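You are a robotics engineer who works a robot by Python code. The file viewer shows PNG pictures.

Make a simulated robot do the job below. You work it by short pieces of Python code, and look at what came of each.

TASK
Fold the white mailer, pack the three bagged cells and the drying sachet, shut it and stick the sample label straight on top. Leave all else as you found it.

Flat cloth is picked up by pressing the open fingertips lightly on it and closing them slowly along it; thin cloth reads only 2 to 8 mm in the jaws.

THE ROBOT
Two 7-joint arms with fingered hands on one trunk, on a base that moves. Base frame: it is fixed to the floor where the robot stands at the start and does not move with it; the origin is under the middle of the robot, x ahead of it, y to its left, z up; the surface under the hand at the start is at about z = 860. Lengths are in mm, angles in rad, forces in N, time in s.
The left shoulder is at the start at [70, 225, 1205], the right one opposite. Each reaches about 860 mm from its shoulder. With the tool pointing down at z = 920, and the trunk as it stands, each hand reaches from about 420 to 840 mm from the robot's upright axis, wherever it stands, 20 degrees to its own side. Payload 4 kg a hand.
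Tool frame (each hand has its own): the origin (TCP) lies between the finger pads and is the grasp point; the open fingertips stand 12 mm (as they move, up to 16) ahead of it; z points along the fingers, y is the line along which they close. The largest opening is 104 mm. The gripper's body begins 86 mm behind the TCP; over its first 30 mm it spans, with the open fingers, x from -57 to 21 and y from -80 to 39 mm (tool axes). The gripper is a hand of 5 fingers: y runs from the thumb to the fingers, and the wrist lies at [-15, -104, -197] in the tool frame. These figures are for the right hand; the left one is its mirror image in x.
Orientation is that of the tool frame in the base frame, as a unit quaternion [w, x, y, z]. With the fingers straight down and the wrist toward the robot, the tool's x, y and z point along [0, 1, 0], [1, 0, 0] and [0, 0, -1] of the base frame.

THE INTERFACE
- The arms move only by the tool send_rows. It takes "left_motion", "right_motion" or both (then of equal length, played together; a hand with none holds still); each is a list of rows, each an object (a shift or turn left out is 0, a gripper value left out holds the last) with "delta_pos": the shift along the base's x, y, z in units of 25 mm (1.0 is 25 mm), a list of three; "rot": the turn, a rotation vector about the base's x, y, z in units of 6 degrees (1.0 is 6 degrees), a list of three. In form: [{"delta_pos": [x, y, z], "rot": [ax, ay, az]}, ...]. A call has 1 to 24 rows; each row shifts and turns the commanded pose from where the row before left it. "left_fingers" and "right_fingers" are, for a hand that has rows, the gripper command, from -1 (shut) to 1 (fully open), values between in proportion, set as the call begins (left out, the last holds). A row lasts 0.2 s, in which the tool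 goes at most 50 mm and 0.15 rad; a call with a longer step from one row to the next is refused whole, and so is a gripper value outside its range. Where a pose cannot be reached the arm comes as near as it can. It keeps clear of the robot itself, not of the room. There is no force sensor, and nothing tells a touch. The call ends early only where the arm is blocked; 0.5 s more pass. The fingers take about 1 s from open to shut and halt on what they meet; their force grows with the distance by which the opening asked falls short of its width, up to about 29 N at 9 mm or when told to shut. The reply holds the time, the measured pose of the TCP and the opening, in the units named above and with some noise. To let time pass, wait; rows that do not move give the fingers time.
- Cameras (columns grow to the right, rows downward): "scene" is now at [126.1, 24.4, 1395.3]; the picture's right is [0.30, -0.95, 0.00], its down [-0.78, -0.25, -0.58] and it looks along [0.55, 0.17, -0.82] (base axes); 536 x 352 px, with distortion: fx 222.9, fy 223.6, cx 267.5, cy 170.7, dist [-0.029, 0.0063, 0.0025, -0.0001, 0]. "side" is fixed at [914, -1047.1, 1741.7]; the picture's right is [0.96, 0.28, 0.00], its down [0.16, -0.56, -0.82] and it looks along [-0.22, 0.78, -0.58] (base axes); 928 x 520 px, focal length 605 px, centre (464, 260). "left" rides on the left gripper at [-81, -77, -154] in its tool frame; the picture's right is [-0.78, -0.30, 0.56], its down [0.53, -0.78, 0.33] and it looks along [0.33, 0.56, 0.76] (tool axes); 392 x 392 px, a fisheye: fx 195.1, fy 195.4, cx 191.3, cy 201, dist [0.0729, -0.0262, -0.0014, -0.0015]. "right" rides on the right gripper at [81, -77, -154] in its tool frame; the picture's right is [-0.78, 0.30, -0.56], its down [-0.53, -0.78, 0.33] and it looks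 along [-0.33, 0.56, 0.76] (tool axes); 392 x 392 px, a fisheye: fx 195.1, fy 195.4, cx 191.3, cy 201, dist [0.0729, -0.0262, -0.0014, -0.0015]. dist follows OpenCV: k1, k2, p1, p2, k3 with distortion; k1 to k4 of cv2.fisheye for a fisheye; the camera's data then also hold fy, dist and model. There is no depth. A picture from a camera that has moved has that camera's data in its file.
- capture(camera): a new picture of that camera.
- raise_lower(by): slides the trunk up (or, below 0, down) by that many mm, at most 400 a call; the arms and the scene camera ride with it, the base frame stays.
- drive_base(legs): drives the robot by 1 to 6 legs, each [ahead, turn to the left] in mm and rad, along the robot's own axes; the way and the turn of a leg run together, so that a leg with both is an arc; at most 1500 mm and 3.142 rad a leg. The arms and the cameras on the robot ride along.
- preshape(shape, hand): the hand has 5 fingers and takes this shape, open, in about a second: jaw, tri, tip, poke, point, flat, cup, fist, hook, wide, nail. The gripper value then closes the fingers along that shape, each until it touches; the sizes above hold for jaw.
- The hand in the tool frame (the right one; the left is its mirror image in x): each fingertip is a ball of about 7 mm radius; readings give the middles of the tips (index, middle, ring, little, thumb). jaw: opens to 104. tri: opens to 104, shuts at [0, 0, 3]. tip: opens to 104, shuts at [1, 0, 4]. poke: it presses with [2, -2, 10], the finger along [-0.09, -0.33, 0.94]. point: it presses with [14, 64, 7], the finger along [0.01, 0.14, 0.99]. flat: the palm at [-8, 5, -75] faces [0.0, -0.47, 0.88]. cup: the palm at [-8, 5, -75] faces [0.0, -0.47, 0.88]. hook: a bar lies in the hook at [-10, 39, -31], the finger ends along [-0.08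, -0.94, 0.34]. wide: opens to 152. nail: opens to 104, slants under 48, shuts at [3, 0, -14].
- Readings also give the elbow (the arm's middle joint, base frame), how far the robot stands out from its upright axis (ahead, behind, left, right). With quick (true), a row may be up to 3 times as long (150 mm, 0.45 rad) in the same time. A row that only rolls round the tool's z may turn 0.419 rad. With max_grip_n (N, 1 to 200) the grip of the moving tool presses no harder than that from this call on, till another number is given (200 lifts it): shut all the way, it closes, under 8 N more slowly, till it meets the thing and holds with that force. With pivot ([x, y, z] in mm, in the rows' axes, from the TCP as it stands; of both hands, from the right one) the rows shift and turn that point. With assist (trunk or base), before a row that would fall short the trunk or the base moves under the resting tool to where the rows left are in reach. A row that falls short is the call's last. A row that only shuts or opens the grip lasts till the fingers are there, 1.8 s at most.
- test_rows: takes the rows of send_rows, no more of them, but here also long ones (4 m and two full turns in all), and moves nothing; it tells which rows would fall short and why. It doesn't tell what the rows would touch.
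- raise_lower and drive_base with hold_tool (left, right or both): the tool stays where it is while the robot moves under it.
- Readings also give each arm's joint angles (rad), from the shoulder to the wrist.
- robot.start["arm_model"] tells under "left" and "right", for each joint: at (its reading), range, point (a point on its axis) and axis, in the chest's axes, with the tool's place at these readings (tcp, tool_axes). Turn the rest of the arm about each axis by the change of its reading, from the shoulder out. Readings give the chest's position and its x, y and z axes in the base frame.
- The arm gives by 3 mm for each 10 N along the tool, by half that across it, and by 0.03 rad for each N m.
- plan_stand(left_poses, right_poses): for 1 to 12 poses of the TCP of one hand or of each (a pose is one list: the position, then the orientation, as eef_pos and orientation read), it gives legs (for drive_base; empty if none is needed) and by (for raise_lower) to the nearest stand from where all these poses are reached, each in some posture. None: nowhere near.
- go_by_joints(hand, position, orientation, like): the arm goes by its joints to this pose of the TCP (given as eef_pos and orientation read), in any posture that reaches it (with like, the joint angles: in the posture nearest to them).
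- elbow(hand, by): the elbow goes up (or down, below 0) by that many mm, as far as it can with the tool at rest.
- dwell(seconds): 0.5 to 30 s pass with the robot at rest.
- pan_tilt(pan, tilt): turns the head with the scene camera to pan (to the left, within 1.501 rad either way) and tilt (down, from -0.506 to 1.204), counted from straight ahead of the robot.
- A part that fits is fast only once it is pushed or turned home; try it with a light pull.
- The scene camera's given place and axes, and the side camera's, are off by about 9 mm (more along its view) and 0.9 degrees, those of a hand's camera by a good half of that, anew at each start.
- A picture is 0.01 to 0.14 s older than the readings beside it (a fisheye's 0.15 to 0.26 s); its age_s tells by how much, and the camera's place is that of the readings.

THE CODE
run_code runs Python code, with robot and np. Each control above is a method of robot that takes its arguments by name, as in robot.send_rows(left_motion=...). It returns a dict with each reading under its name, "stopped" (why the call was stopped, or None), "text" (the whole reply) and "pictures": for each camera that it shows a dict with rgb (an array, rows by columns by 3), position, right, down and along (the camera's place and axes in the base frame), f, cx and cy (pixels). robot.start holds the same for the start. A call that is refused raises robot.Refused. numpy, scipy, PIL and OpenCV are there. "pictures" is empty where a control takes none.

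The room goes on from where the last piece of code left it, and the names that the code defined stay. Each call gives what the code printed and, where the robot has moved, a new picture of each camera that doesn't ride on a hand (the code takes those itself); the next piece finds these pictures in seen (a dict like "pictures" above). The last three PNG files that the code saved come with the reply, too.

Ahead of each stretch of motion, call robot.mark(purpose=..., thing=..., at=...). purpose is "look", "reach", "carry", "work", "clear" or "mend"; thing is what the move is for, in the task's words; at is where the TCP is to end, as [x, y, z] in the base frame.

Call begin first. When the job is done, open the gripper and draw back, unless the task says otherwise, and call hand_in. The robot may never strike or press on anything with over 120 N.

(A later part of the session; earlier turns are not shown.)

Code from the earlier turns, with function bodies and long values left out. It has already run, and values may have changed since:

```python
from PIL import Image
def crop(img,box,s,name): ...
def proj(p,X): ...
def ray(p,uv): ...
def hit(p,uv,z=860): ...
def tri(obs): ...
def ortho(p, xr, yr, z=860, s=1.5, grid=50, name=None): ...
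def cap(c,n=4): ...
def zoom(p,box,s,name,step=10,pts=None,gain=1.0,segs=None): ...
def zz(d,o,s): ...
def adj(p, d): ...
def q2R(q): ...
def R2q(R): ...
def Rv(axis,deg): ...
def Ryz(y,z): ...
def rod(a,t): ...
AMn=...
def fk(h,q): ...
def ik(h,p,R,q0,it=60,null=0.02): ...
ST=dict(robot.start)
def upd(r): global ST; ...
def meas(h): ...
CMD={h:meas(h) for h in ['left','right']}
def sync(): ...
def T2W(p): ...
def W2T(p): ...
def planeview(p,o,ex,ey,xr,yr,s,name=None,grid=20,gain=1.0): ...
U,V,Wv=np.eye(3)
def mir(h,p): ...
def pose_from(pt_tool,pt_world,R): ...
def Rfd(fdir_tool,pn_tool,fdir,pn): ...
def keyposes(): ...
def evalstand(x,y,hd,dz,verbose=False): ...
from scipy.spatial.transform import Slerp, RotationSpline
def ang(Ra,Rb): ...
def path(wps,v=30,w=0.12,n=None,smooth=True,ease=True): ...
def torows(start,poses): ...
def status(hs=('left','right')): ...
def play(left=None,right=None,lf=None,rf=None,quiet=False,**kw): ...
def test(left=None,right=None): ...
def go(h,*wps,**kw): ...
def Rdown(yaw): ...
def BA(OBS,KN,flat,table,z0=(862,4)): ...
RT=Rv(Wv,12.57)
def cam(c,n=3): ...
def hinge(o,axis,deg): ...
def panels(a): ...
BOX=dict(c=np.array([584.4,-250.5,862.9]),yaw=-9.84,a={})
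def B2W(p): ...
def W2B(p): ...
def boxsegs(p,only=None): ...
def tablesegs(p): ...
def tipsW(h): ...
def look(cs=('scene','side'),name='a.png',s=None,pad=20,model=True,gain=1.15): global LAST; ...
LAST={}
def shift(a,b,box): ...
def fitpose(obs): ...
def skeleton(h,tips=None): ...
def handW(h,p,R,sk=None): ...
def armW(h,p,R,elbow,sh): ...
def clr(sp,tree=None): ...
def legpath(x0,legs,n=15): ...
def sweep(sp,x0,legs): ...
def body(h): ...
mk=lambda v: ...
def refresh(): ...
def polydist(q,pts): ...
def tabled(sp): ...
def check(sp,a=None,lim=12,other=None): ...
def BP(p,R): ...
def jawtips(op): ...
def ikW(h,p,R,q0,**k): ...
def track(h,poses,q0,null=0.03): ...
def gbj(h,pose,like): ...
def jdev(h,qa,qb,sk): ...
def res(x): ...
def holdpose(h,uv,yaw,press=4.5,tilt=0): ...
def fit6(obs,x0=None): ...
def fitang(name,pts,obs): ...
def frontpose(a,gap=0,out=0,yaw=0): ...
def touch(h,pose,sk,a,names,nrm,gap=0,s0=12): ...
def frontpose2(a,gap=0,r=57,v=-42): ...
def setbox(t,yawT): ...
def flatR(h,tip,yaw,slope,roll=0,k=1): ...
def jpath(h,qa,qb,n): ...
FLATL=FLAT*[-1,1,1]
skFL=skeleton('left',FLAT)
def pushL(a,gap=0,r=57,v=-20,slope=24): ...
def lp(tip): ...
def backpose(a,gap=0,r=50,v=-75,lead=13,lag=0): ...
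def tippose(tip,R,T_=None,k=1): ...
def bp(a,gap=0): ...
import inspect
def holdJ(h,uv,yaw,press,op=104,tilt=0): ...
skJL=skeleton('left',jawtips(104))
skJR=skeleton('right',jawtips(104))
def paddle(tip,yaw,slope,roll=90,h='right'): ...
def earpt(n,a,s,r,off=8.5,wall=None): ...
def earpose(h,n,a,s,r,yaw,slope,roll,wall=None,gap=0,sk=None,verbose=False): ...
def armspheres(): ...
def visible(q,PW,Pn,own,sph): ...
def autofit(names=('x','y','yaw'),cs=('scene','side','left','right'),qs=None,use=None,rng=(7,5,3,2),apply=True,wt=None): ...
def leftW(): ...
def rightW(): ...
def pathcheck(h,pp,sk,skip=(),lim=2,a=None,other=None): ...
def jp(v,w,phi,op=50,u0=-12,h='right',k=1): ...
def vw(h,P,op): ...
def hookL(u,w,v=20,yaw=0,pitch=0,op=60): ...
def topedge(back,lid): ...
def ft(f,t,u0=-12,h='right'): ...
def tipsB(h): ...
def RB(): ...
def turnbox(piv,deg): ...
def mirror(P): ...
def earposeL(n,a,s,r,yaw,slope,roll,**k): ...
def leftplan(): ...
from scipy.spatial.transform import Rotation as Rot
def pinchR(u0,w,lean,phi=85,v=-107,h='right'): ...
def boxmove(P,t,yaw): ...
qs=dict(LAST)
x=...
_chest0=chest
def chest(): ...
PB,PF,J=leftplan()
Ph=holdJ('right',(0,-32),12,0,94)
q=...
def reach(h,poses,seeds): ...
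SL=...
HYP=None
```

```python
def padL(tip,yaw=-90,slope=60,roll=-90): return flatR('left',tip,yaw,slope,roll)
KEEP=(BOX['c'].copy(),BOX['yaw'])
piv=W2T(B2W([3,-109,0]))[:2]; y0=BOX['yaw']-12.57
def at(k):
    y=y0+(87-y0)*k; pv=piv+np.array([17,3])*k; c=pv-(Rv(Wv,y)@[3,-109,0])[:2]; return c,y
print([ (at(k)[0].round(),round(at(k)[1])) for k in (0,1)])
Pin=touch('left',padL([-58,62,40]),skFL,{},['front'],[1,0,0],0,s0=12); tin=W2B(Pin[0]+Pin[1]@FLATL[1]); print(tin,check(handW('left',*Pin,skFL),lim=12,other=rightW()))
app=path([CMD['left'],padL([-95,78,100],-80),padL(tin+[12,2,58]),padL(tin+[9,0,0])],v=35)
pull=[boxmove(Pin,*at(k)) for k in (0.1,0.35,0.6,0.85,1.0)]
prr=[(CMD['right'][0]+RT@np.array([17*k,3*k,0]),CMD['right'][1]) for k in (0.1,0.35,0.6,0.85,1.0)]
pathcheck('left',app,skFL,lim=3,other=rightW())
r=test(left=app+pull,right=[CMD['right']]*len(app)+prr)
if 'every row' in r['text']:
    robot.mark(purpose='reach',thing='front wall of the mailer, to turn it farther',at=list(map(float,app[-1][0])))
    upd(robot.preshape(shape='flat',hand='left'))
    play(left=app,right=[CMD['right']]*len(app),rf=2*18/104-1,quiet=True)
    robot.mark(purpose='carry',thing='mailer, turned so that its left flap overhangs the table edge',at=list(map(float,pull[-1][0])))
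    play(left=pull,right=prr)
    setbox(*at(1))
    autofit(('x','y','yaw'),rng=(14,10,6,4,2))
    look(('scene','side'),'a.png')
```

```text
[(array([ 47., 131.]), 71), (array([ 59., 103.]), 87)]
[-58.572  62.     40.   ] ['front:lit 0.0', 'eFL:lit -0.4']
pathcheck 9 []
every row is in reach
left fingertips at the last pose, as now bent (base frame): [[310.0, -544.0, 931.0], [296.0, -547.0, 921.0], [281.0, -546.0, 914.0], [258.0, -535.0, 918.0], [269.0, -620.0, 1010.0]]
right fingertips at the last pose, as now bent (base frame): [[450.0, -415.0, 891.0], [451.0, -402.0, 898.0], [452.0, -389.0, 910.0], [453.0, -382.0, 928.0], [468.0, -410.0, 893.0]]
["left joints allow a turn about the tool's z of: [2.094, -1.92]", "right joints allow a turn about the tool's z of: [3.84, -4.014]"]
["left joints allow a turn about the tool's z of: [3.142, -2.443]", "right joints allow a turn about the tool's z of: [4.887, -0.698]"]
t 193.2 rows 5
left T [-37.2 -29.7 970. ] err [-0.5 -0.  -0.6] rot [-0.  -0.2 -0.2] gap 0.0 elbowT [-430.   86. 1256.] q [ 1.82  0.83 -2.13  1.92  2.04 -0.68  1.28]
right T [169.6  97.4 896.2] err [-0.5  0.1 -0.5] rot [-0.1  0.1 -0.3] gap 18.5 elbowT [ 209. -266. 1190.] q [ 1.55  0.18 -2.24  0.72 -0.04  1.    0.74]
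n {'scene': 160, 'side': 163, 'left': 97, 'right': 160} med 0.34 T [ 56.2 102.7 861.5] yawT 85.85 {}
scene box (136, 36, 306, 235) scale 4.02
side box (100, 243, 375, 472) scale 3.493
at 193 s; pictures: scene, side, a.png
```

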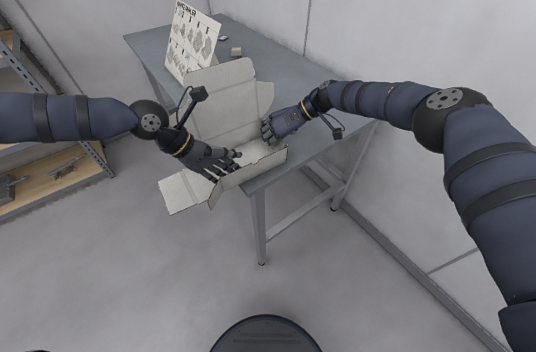

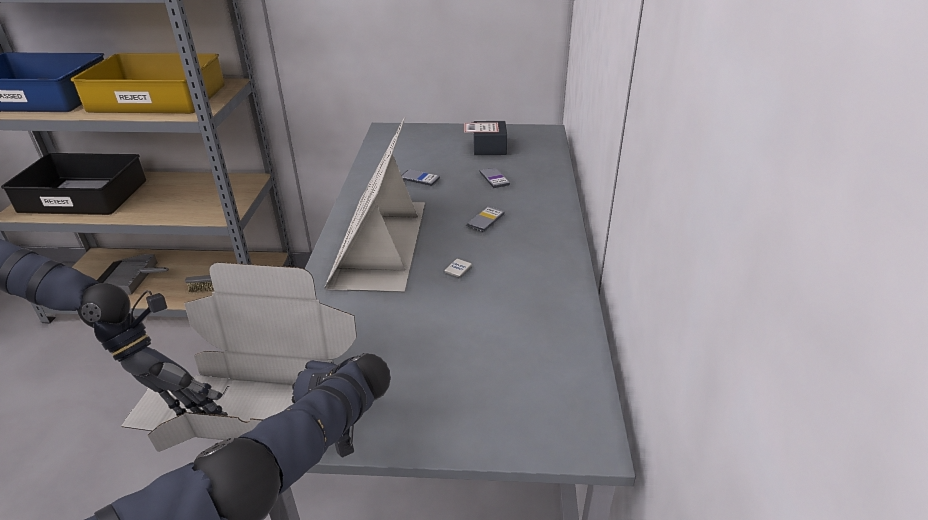

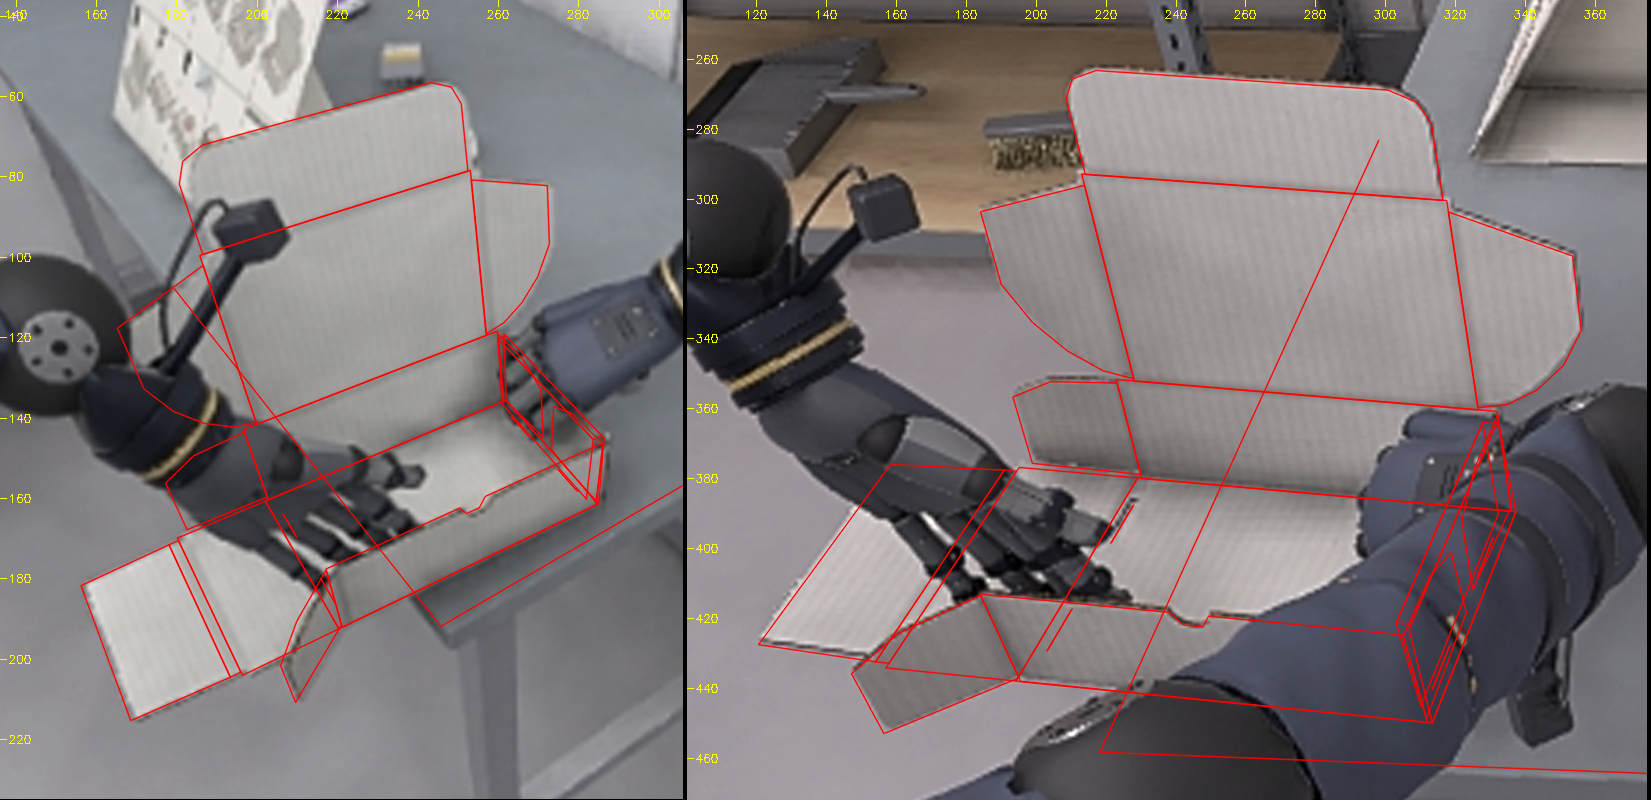

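```python
autofit(('x','y','yaw','front','back','eFL','eBL'),rng=(6,4,3,2))
PB,PF,J=leftplan()
Ph=holdJ('right',(0,-30),10,9.5,94); Ph0=holdJ('right',(0,-30),10,-4,94)
p0,R0=CMD['right']; ax=R0[:,2]
up1=(p0+RB()@[-22,2,62],R0)
def slerp(Ra,Rb_,k): return Slerp([0,1],Rot.from_matrix([Ra,Rb_]))(k).as_matrix()
top=(B2W([-8,-30,88]),Ph[1])
for name,mid in (('direct',[(B2W([-20,-75,112]),slerp(R0,Ph[1],0.5))]),('lean',[(B2W([-20,-75,112]),Rv(RB()@V,-22)@slerp(R0,Ph[1],0.5))])):
    pr=path([CMD['right'],up1]+mid+[top,Ph0],v=35,w=0.14)
    tr=track('right',pr,ST['right_joint angles']); print(name,len(pr))
    for t in tr[::3]+[tr[-1]]: print('  ',t[0].round(2),round(t[1]))
    test(right=pr)
pathcheck('right',pr,skeleton('right',jawtips(50)),lim=3)
pathcheck('right',pr,skeleton('right',jawtips(94)),lim=3)
```

```text
n {'scene': 159, 'side': 161, 'left': 94, 'right': 160} med 0.34 T [ 56.4 103.7 861.5] yawT 85.92 {'front': (87.6, 0.4), 'back': (85.9, 0.1), 'eFL': (-39.7, 0.7), 'eBL': (-0.5, 0.7)}
direct 16
   [ 1.6   0.21 -2.22  0.8  -0.08  0.99  0.77] 0
   [ 1.75  0.33 -2.21  1.11 -0.14  0.78  1.06] 0
   [ 1.87  0.3  -2.32  1.31 -0.13  0.46  1.51] 0
   [ 2.01  0.13 -2.5   1.41 -0.01  0.21  1.96] 0
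   [ 2.1  -0.11 -2.54  1.42  0.03  0.12  2.53] 84
   [ 1.92 -0.15 -2.54  1.3  -0.05  0.05  2.63] 102
   [ 1.92 -0.15 -2.54  1.3  -0.05  0.05  2.63] 102
every row is in reach
right fingertips at the last pose, as now bent (base frame): [[366.0, -412.0, 874.0], [382.0, -407.0, 874.0], [399.0, -401.0, 878.0], [411.0, -394.0, 890.0], [382.0, -441.0, 875.0]]
lean 17
   [ 1.6   0.21 -2.22  0.8  -0.08  0.99  0.77] 0
   [ 1.71  0.41 -2.15  1.19 -0.11  0.69  0.94] 0
   [ 1.66  0.53 -2.05  1.52 -0.04  0.15  1.05] 0
   [ 1.86  0.35 -2.27  1.59  0.25 -0.11  1.32] 0
   [ 2.07 -0.01 -2.54  1.49  0.77 -0.02  1.58] 40
   [ 2.   -0.16 -2.54  1.35  0.32  0.07  2.3 ] 114
   [ 1.93 -0.16 -2.54  1.31  0.24  0.06  2.35] 112
every row is in reach
right fingertips at the last pose, as now bent (base frame): [[366.0, -412.0, 874.0], [382.0, -406.0, 874.0], [398.0, -401.0, 878.0], [411.0, -394.0, 890.0], [382.0, -441.0, 875.0]]
pathcheck 17 [(16, ['base:thumb 1.2'])]
pathcheck 17 []
at 193 s; pictures: scene, side
```

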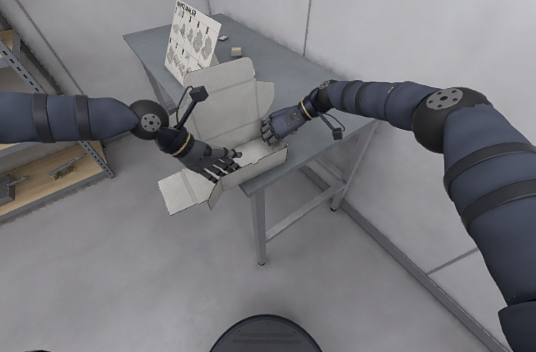

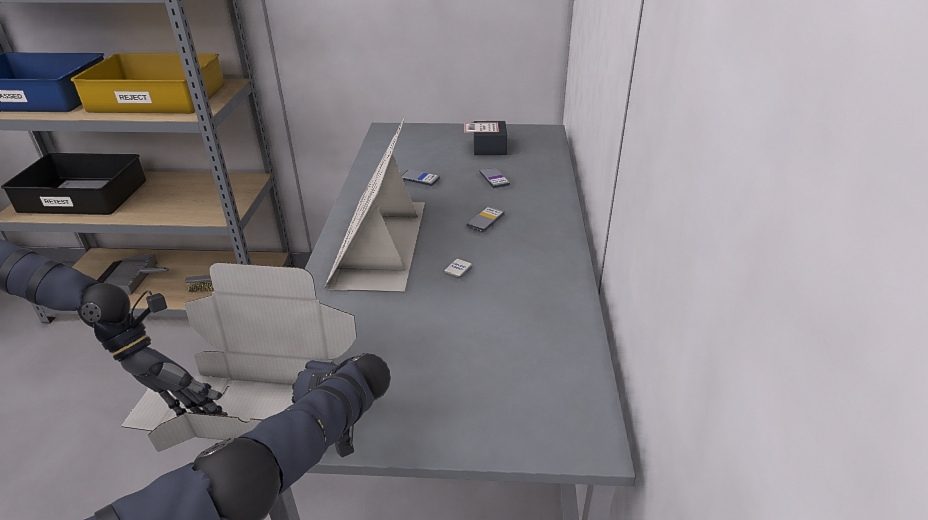

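```python
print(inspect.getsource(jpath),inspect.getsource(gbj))
up1=(p0+RB()@[-30,0,75],R0)
pu=path([CMD['right'],up1],v=30); q1=track('right',pu,ST['right_joint angles'])[-1][0]
top=(B2W([-12,-32,100]),Ph[1])
qt,ep,er,_=ikW('right',*top,[1.35,0.2,-1.45,1.25,1.1,-0.85,0.15],null=0.0); print(q1.round(2),qt.round(2),ep)
ch,Rb_=chest()
for k in np.linspace(0,1,9):
    pp_,RR_2,_,_=fk('right',q1+(qt-q1)*k); P=(ch+Rb_@pp_,Rb_@RR_2)
    print(round(k,2),W2B(P[0]).round(),check(handW('right',*P,skeleton('right',jawtips(60))),lim=25,other=leftW()))
```

```text
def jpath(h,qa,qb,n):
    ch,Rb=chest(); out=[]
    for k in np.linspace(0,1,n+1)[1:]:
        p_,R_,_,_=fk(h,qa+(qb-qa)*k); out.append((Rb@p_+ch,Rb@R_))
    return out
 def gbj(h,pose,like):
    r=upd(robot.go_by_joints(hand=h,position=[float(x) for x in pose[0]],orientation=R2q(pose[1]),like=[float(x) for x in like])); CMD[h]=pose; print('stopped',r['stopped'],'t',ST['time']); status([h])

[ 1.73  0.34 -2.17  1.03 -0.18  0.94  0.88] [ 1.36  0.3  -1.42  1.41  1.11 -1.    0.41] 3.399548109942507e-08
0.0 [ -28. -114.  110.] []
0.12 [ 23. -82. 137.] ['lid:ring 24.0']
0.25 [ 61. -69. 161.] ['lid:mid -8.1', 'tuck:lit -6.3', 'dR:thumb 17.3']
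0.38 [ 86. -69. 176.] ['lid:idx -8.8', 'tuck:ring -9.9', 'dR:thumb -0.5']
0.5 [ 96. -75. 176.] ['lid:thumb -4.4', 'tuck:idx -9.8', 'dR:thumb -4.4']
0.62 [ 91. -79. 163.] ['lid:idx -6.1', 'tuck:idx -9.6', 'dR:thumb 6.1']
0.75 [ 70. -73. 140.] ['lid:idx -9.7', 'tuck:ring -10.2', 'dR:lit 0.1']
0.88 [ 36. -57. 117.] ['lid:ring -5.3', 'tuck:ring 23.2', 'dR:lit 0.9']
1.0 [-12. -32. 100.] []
at 193 s; pictures: none, as the robot has not moved
```

```python
up1=(p0+RB()@[-22,2,62],R0); top=(B2W([-6,-30,84]),Ph[1])
pr=path([CMD['right'],up1,(B2W([-24,-75,112]),Rv(RB()@V,-18)@slerp(R0,Ph[1],0.5)),top],v=35,w=0.14)
preF=earposeL('eFL',-39,36,24,78,62,90,wall=88,gap=6); tipF=W2B(preF[0]+preF[1]@FLATL[1]); tin=W2B(CMD['left'][0]+CMD['left'][1]@FLATL[1]); print(tin,tipF)
pl=path([CMD['left'],padL(tin+[8,6,25]),padL(tin+[-5,25,55],-86),padL(tipF+[4,-4,72],-80,62),padL(tipF+[-4,0,35],-78,62),preF],n=len(pr))
ok=pathcheck('left',pl[1:],skFL,lim=2)
for a,b in zip(pl,pr):
    c=[s for s in check(handW('left',*a,skFL),other=handW('right',*b,skJR),lim=-50) if 'OTHER' in s]
    if c: print(c)
r=test(left=pl,right=pr+[Ph0])
if 'every row' in r['text'] and ok:
    robot.mark(purpose='reach',thing='floor of the mailer (right hand) and front left ear (left hand)',at=list(map(float,preF[0])))
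    play(left=pl[:4],right=pr[:4],rf=2*30/104-1,quiet=True)
    play(left=pl[4:],right=pr[4:],rf=2*94/104-1)
    autofit(('x','y','yaw'),rng=(9,6,4,2))
    look(('scene','side'),'a.png')
    look(('left','right'),'b.png',s=2.2)
```

```text
[-60.098  58.129  40.   ] [-123.798  112.721   22.171]
pathcheck 14 []
every row is in reach
left fingertips at the last pose, as now bent (base frame): [[271.0, -569.0, 903.0], [256.0, -570.0, 882.0], [234.0, -579.0, 880.0], [208.0, -595.0, 893.0], [275.0, -569.0, 956.0]]
right fingertips at the last pose, as now bent (base frame): [[366.0, -412.0, 874.0], [382.0, -407.0, 874.0], [399.0, -401.0, 878.0], [411.0, -394.0, 890.0], [382.0, -441.0, 875.0]]
["left joints allow a turn about the tool's z of: [3.665, -2.269]", "right joints allow a turn about the tool's z of: [4.189, -4.189]"]
["left joints allow a turn about the tool's z of: [6.283, -2.269]", "right joints allow a turn about the tool's z of: [0.0, 0.0]"]
t 198.3 rows 11
left T [-78.1 -93.9 952.9] err [-0.1 -0.4 -0.7] rot [ 0.1 -0.3 -0. ] gap 95.9 elbowT [-471.   82. 1243.] q [ 1.8   0.95 -2.16  2.28  1.44 -0.61  2.01]
right T [ 85.1  95.5 946.2] err [-0.8 -0.1  0.7] rot [ 0.1  0.  -0.1] gap 95.4 elbowT [ 177. -265. 1309.] q [ 1.93  0.09 -2.36  1.39  1.75 -0.33  0.56]
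n {'scene': 126, 'side': 111, 'left': 123, 'right': 148} med 0.44 T [ 57.2 102.6 861.5] yawT 86.52 {}
scene box (136, 36, 306, 235) scale 4.02
side box (100, 244, 375, 474) scale 3.478
left box (0, 0, 392, 392) scale 2.2
right box (0, 0, 392, 392) scale 2.2
at 198 s; pictures: scene, side, a.png, b.png
```

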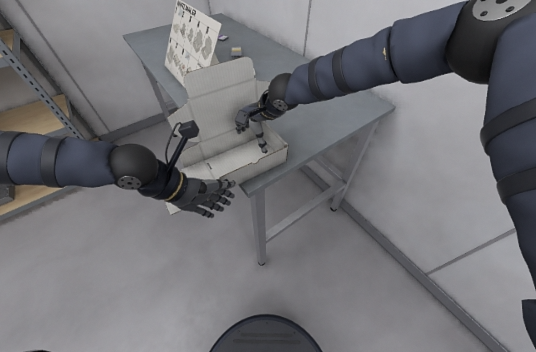

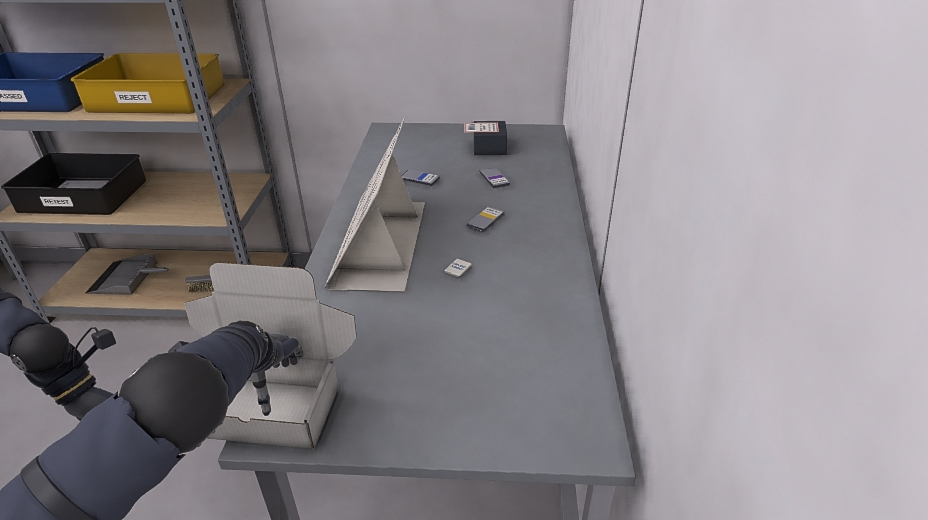

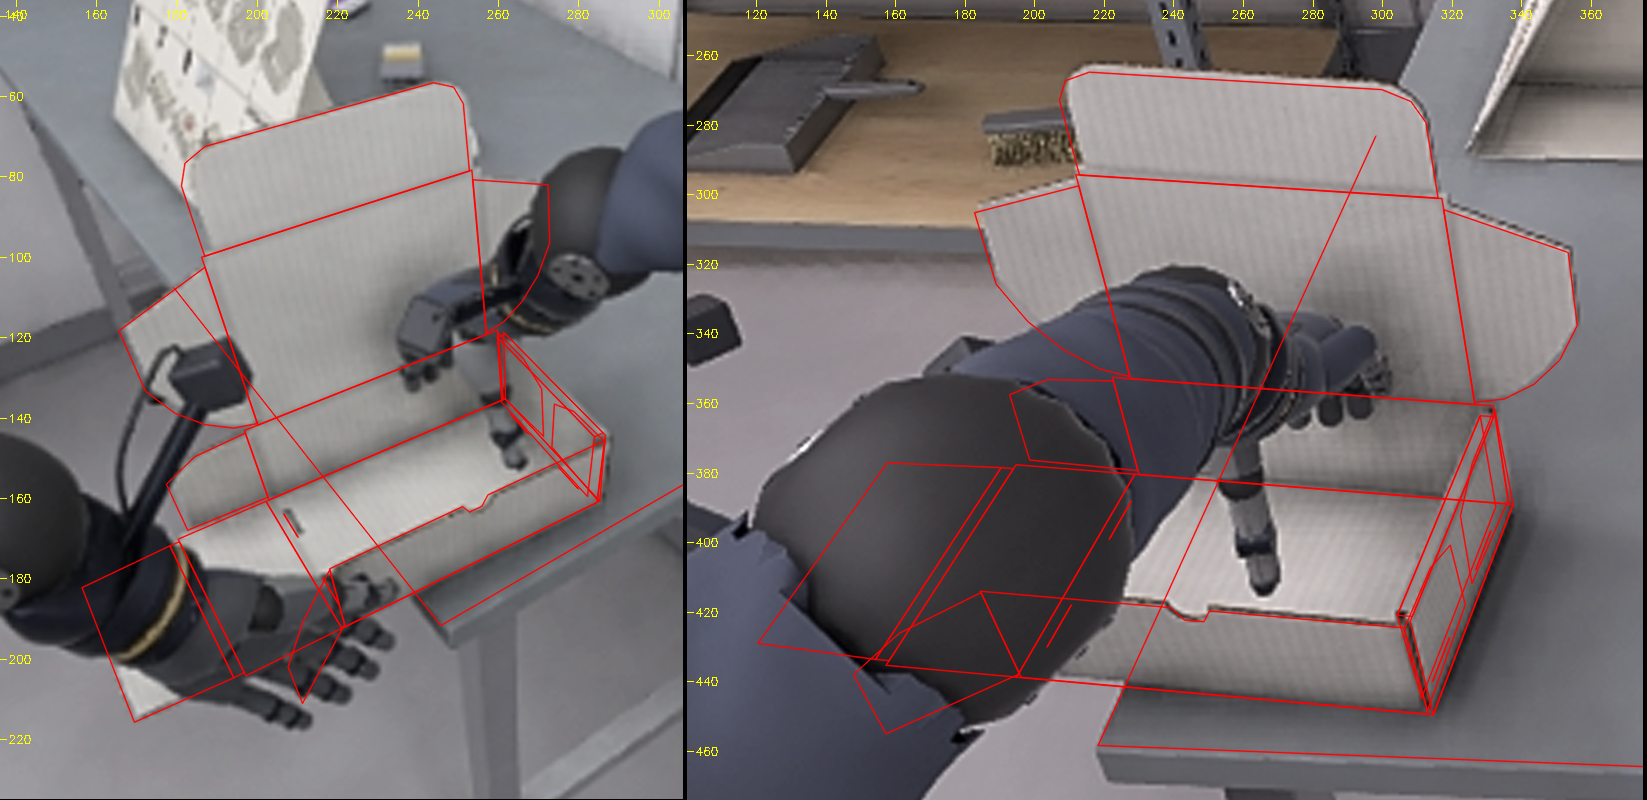

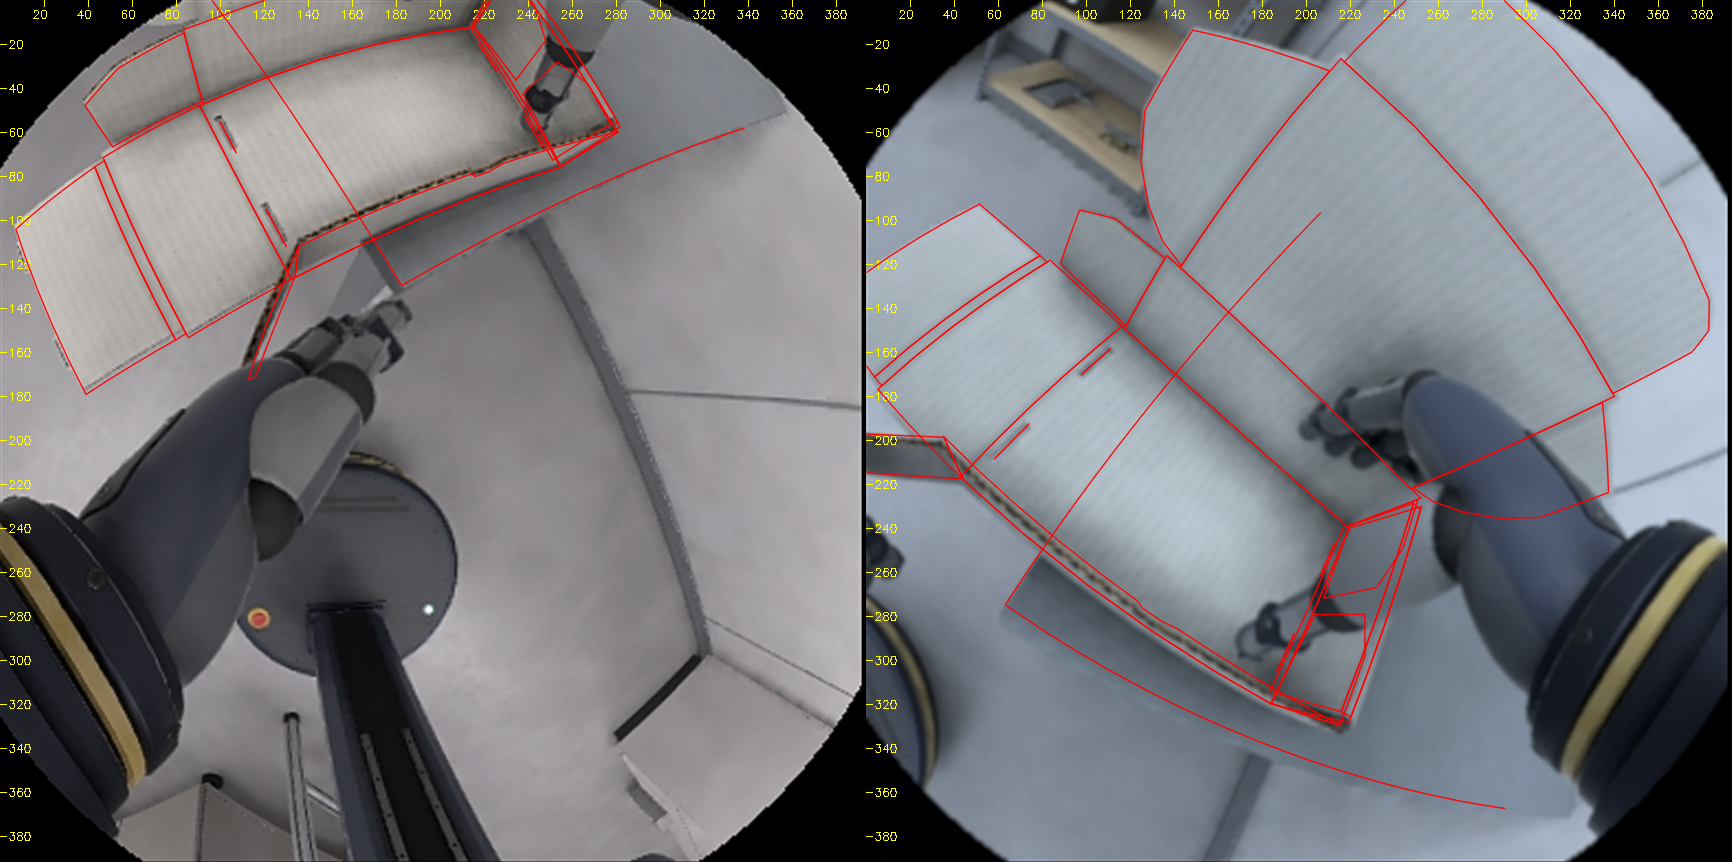

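```python
q=cam('right',6); a=zoom(q,(160,215,260,335),6,None,step=20,gain=1.25); q=cam('left',6); b=zoom(q,(195,0,295,120),6,None,step=20,gain=1.25); Image.fromarray(np.hstack([a,b])).save('c.png')
BOX['a'].update(front=88.5)
Ph=holdJ('right',(0,-30),10,10.5,94); Ph0=holdJ('right',(0,-30),10,-4,94)
pr=path([CMD['right'],(B2W([-1,-30,55]),Ph[1]),Ph0],v=26)+path([Ph0,Ph],v=7.5,ease=False)
sk94=skeleton('right',jawtips(94))
ok=pathcheck('right',pr[:-2],sk94,lim=2)
EFL=[(-38,36,24,78,62,90,88),(0,44,24,80,60,90,88),(40,46,24,82,56,90,88),(80,44,23,86,55,95,88),(115,42,23,90,55,100,88),(163,40,24,94,55,100,86)]
PF=[earposeL('eFL',*e[:6],wall=e[6]) for e in EFL]
pf=path([CMD['left']]+PF,v=17,w=0.11); ok&=pathcheck('left',pf,skFL,skip=('eFL',),lim=1.5,other=handW('right',*Ph,sk94))
r=test(left=[CMD['left']]*len(pr)+pf,right=pr)
if ok and 'every row' in r['text']:
    robot.mark(purpose='reach',thing='floor of the mailer, to hold it down',at=list(map(float,Ph[0])))
    play(right=pr)
    robot.mark(purpose='work',thing='front left ear of the mailer',at=list(map(float,pf[-1][0])))
    play(left=pf)
    BOX['a'].update(eFL=160,front=86)
    autofit(('x','y','yaw','front','eFL'),rng=(12,9,6,4,2))
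    look(('left','right'),'b.png',s=2.2)
```

```text
pathcheck 4 []
pathcheck 13 []
every row is in reach
left fingertips at the last pose, as now bent (base frame): [[298.0, -491.0, 908.0], [286.0, -494.0, 886.0], [264.0, -501.0, 881.0], [234.0, -513.0, 890.0], [295.0, -491.0, 961.0]]
right fingertips at the last pose, as now bent (base frame): [[355.0, -377.0, 860.0], [371.0, -371.0, 860.0], [386.0, -365.0, 863.0], [401.0, -364.0, 881.0], [396.0, -478.0, 859.0]]
["right joints allow a turn about the tool's z of: [0.0, 0.0]"]
t 200.0 rows 6
right T [ 86.2 102.5 874.3] err [-1.   1.8 10.4] rot [ 0.5  0.  -0.2] gap 93.7 elbowT [ 194. -259. 1229.] q [ 1.66  0.13 -2.22  1.27  1.43 -0.39  0.64]
["left joints allow a turn about the tool's z of: [2.967, -2.443]"]
t 203.9 rows 13
left T [-50.5 -17.2 962.4] err [-0.3 -0.2  1.2] rot [ 0.1 -0.2  0.3] gap 95.9 elbowT [-470.   82. 1214.] q [ 1.66  0.96 -2.    1.91  2.08 -0.67  1.19]
n {'scene': 146, 'side': 140, 'left': 76, 'right': 76} med 0.25 T [ 57.3 104.8 861.5] yawT 85.94 {'front': (84.5, 0.3), 'eFL': (165.6, 1.2)}
left box (0, 0, 392, 392) scale 2.2
right box (0, 0, 392, 392) scale 2.2
at 204 s; pictures: scene, side, c.png, b.png
```

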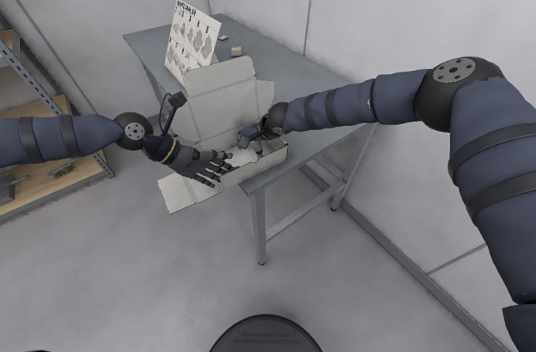

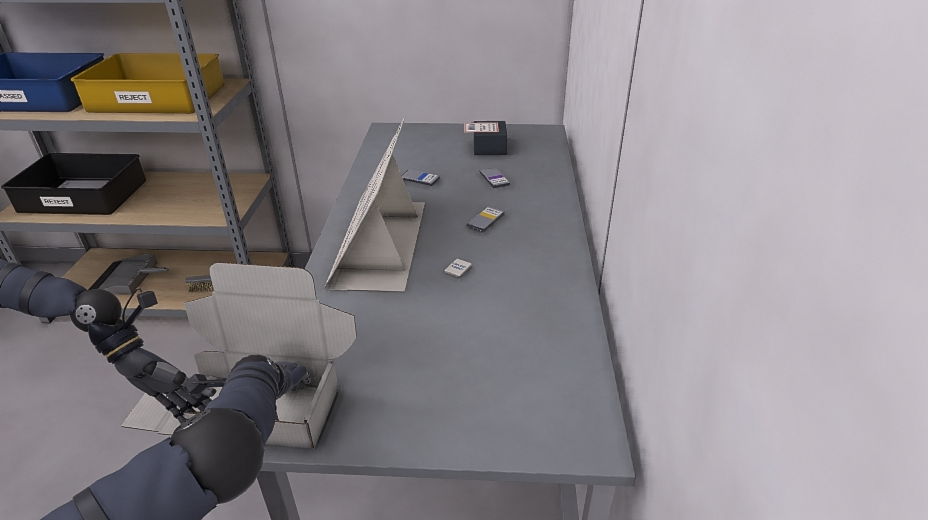

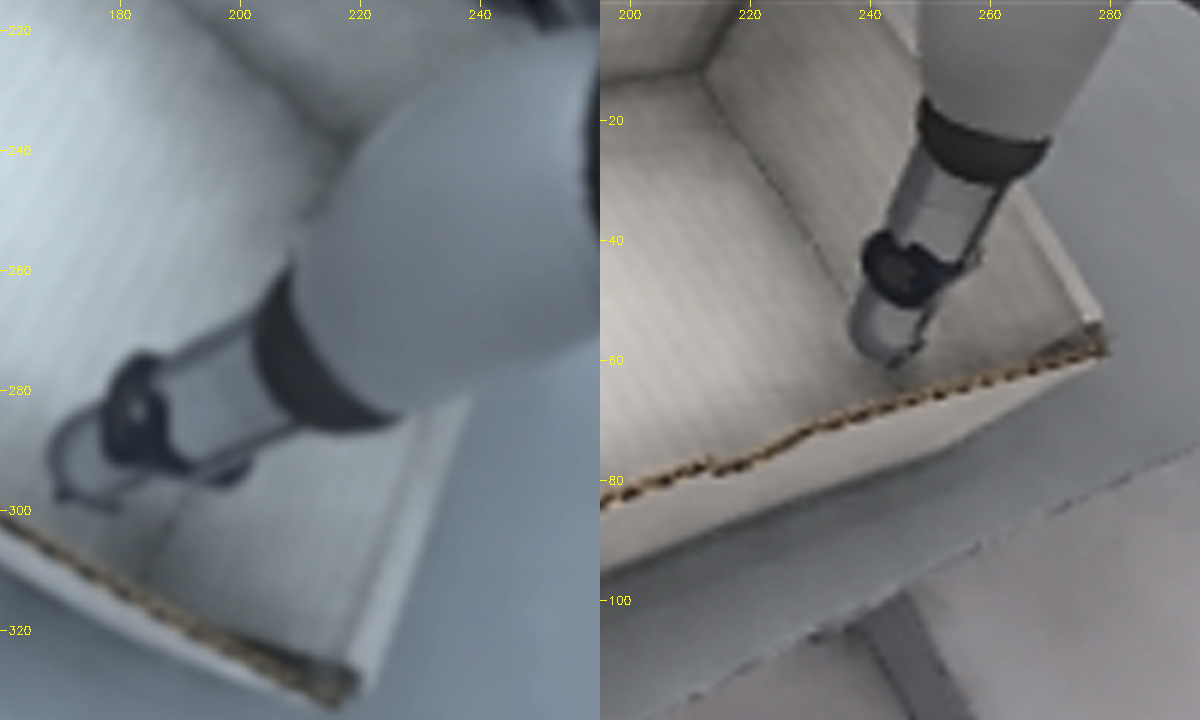

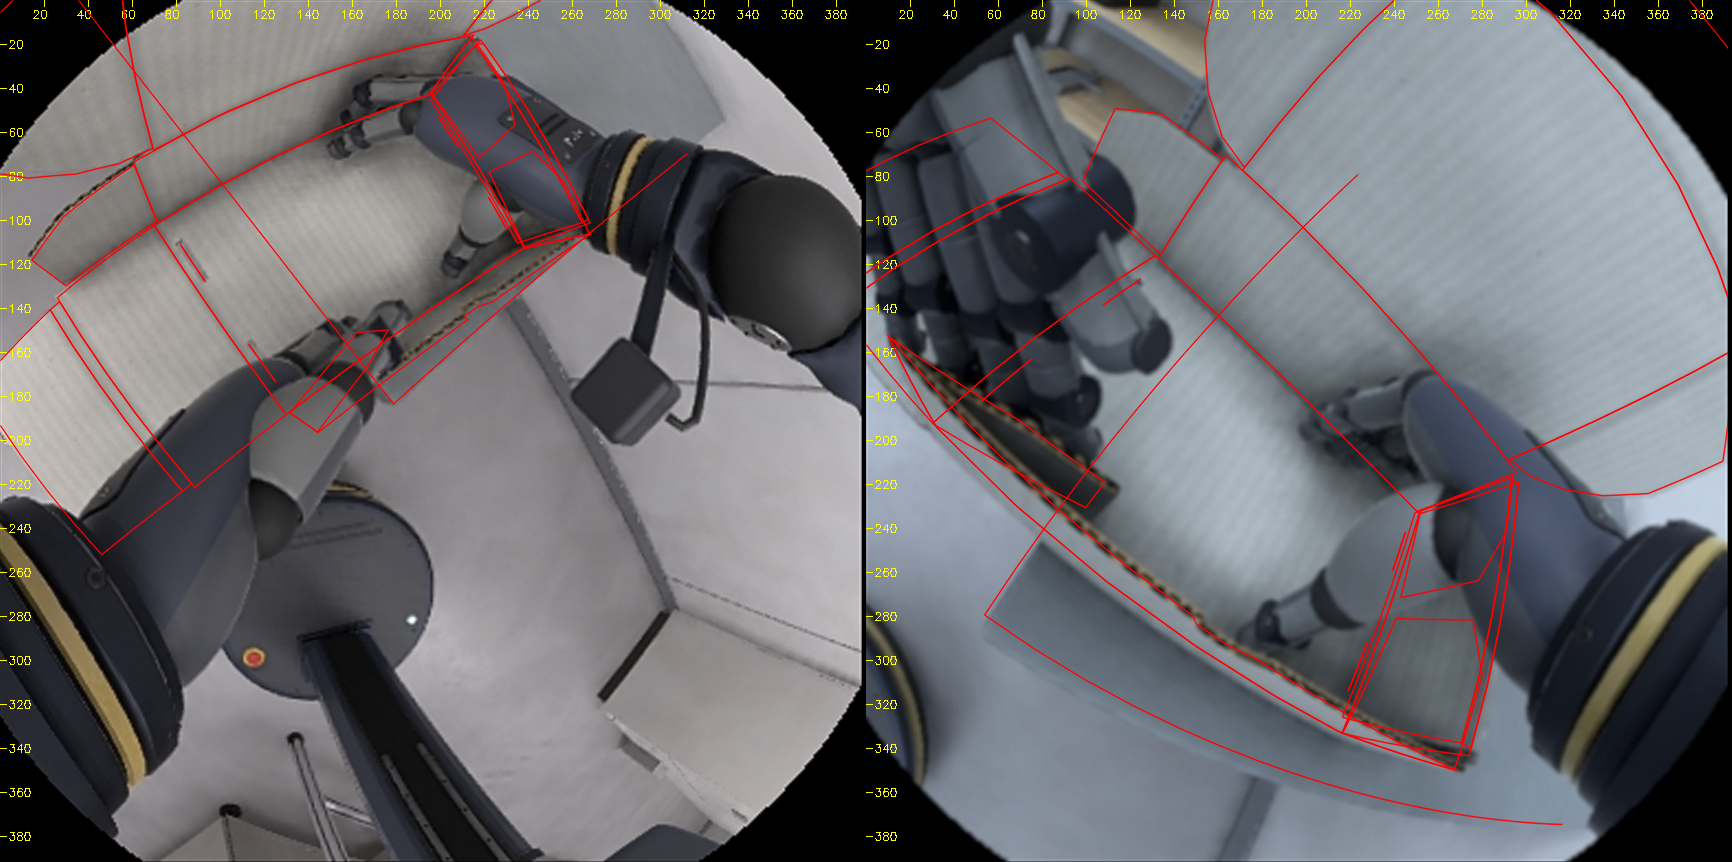

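```python
BOX['a'].update(eFL=92,front=86)
EBL=[(0,46,32,104,26,85,86),(30,48,29,100,33,85,87),(60,48,24,96,43,80,87),(90,47,21,92,50,72,86),(120,45,20,90,50,66,86),(163,42,21,90,50,64,85)]
PB=[earposeL('eBL',*e[:6],wall=e[6],verbose=True) for e in EBL]
preB=earposeL('eBL',0,46,32,104,26,85,wall=86,gap=5); tB=W2B(preB[0]+preB[1]@FLATL[1]); print(tB)
out=path([CMD['left'],padL([-36,76,38],-92,54,-92),padL([-14,80,58],-90,52,-88),padL([-2,108,90],-90,48,-85),padL([30,175,78],-94,38,-85),padL([70,198,44],-100,28,-85),padL(tB+[3,32,1],-104,26,-85),preB],v=32,w=0.13)
ok=pathcheck('left',out[3:],skFL,lim=2.5,other=rightW())
pb=path([preB]+PB,v=16,w=0.11); ok&=pathcheck('left',pb,skFL,skip=('eBL',),lim=1.5,other=rightW())
r=test(left=out+pb)
if ok and 'every row' in r['text']:
    robot.mark(purpose='reach',thing='back left ear of the mailer',at=list(map(float,preB[0])))
    play(left=out,quiet=True)
    robot.mark(purpose='work',thing='back left ear of the mailer',at=list(map(float,pb[-1][0])))
    play(left=pb)
    BOX['a'].update(eBL=160)
    autofit(('x','y','yaw','front','back','eFL','eBL'),rng=(12,9,6,4,2))
    look(('left','right'),'b.png',s=2.2)
```

```text
eBL 0 contact idx [ 83. 154.  57.] ['eBL:idx -0.0']
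eBL 30 contact idx [ 57. 154.  55.] ['eBL:idx 0.0', 'oL:ring 8.4', 'iL:lit 2.6']
eBL 60 contact idx [ 33. 141.  49.] ['eBL:idx 0.0', 'oL:ring 8.0', 'iL:lit 7.7']
eBL 90 contact idx [ 16. 117.  46.] ['eBL:idx 0.0']
eBL 120 contact idx [17. 85. 44.] ['eBL:idx -0.0', 'oL:ring 8.6']
eBL 163 contact ring [58. 91. 17.] ['base:ring 8.7', 'back:ring 3.1', 'eBL:ring 0.0']
[ 92.571 154.5    30.57 ]
pathcheck 9 []
pathcheck 12 []
every row is in reach
left fingertips at the last pose, as now bent (base frame): [[280.0, -401.0, 903.0], [271.0, -390.0, 883.0], [249.0, -385.0, 877.0], [215.0, -383.0, 883.0], [272.0, -419.0, 953.0]]
["left joints allow a turn about the tool's z of: [0.698, -2.094]"]
["left joints allow a turn about the tool's z of: [1.745, -2.269]"]
t 209.8 rows 12
left T [-80.8  86.8 924.7] err [ 0.7 -2.  -0.1] rot [-0.3 -0.3  0.1] gap 0.1 elbowT [-464.   80. 1157.] q [ 1.33  0.94 -1.56  1.54  1.97 -1.01  0.44]
n {'scene': 180, 'side': 150, 'left': 116, 'right': 92} med 0.21 T [ 57.1 103.6 861.5] yawT 85.96 {'front': (86.1, 0.4), 'back': (85.1, 0.1), 'eFL': (88.2, 0.5), 'eBL': (157.5, 1.2)}
left box (0, 0, 392, 392) scale 2.2
right box (0, 0, 392, 392) scale 2.2
at 210 s; pictures: scene, side, b.png
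```

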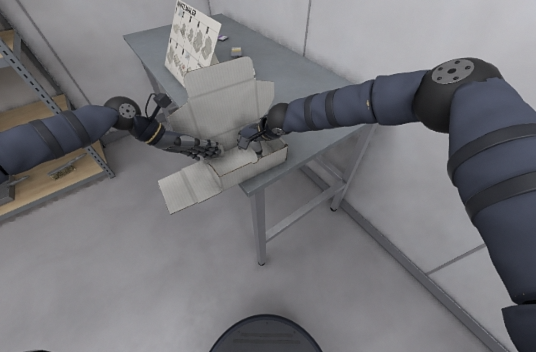

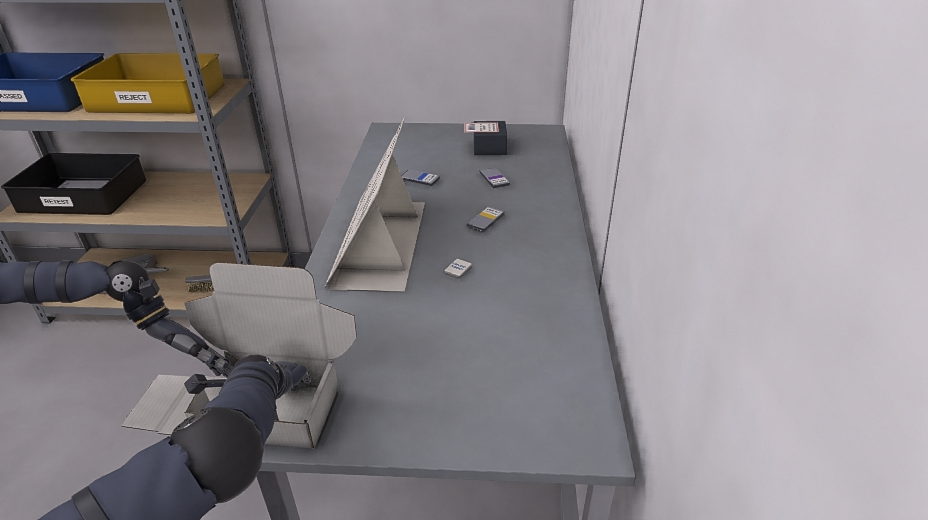

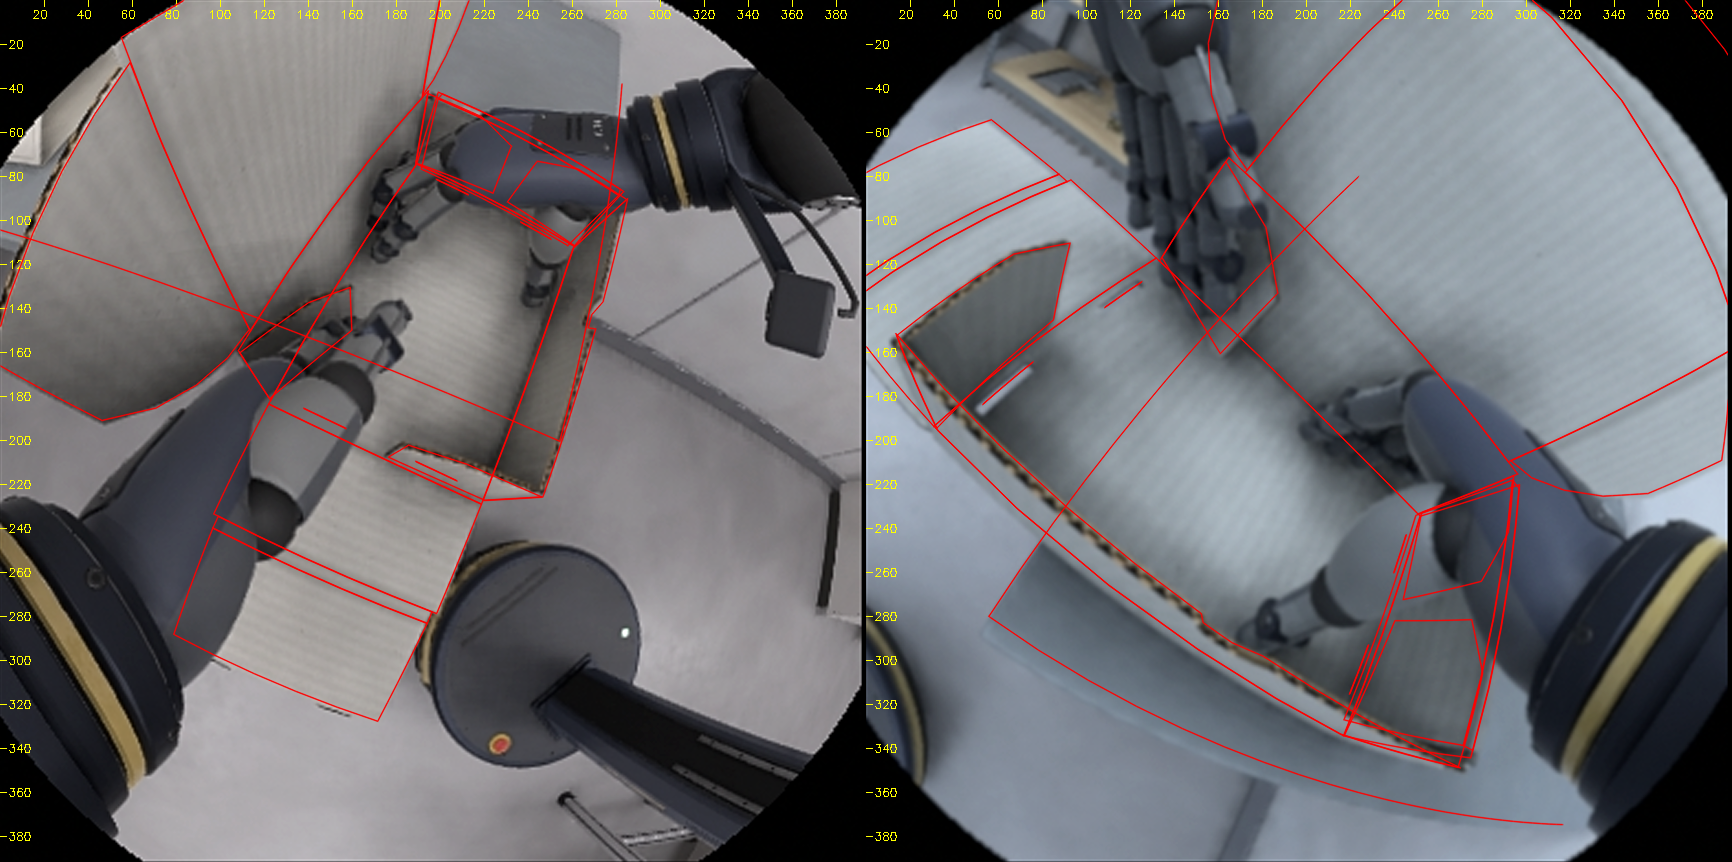

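```python
def jl(v,w,phi,op=62,u0=-10): return jp(v,w,phi,op=op,u0=u0,h='left')
sk62L=skeleton('left',jawtips(62))
L=127
arcL=[(-111-L*np.cos(np.radians(a))-8.5*np.sin(np.radians(a)),L*np.sin(np.radians(a))-8.5*np.cos(np.radians(a)),ph_) for a,ph_ in ((0,12),(15,12),(30,14),(45,18),(60,23),(75,28),(87,33))]
BOX['a'].update(eBL=88,eFL=88)
out=path([CMD['left'],padL([28,76,40],-90,50,-64),padL([12,88,68],-90,48,-55),padL([5,115,95],-90,42,-40),padL([5,160,102],-90,34,-20)],v=30,w=0.13)
pathcheck('left',out[3:],skFL,lim=2.5,other=rightW())
print(check(handW('left',*out[-1],skJL),lim=15),vw('left',out[-1],104))
pa=path([out[-1],jl(-262,62,42),jl(-288,10,22),jl(-278,-22,13),jl(-246,-23,12)]+[jl(*s) for s in arcL]+[jl(-96,122,38)],v=30,w=0.14)
pathcheck('left',pa[:12],sk62L,lim=2,other=rightW())
print([vw('left',P,62)[0][1:] for P in pa])
tr=track('left',out+pa,ST['left_joint angles']); print([(round(t[1]),round(float(t[0][3]),1),round(float(t[0][5]),1)) for t in tr])
test(left=out+pa)
```

```text
pathcheck 6 []
[] [[-12.0, 204.0, 78.0], [-45.0, 318.0, 82.0]]
pathcheck 12 [(11, ['iL:mid -4.0'])]
[[226.0, 77.0], [230.0, 80.0], [235.0, 80.0], [241.0, 77.0], [248.0, 73.0], [256.0, 67.0], [264.0, 60.0], [276.0, 41.0], [286.0, 16.0], [285.0, -12.0], [266.0, -23.0], [240.0, -15.0], [237.0, 15.0], [230.0, 44.0], [217.0, 70.0], [198.0, 93.0], [173.0, 111.0], [144.0, 123.0], [112.0, 125.0], [96.0, 122.0]]
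[(0, 1.6, -1.0), (0, 1.7, -1.0), (0, 1.8, -1.0), (0, 1.8, -1.0), (0, 1.9, -1.0), (0, 1.9, -1.0), (0, 1.9, -0.9), (0, 1.9, -0.9), (0, 1.9, -0.9), (0, 1.9, -0.8), (0, 1.9, -0.7), (0, 1.9, -0.6), (2, 1.9, -0.6), (43, 1.8, -0.7), (67, 1.7, -0.8), (0, 1.6, -0.9), (0, 1.5, -1.1), (0, 1.2, -1.3), (0, 1.0, -1.6), (0, 0.8, -1.6), (0, 0.9, -1.6), (0, 1.1, -1.5), (0, 1.2, -1.4), (0, 1.4, -1.3), (0, 1.5, -1.2), (0, 1.6, -1.1), (0, 1.7, -0.9), (0, 1.8, -0.8), (0, 1.8, -0.8)]
every row is in reach
left fingertips at the last pose, as now bent (base frame): [[268.0, -464.0, 1049.0], [274.0, -440.0, 1053.0], [263.0, -419.0, 1048.0], [235.0, -401.0, 1039.0], [230.0, -498.0, 1031.0]]
at 210 s; pictures: scene, side
```

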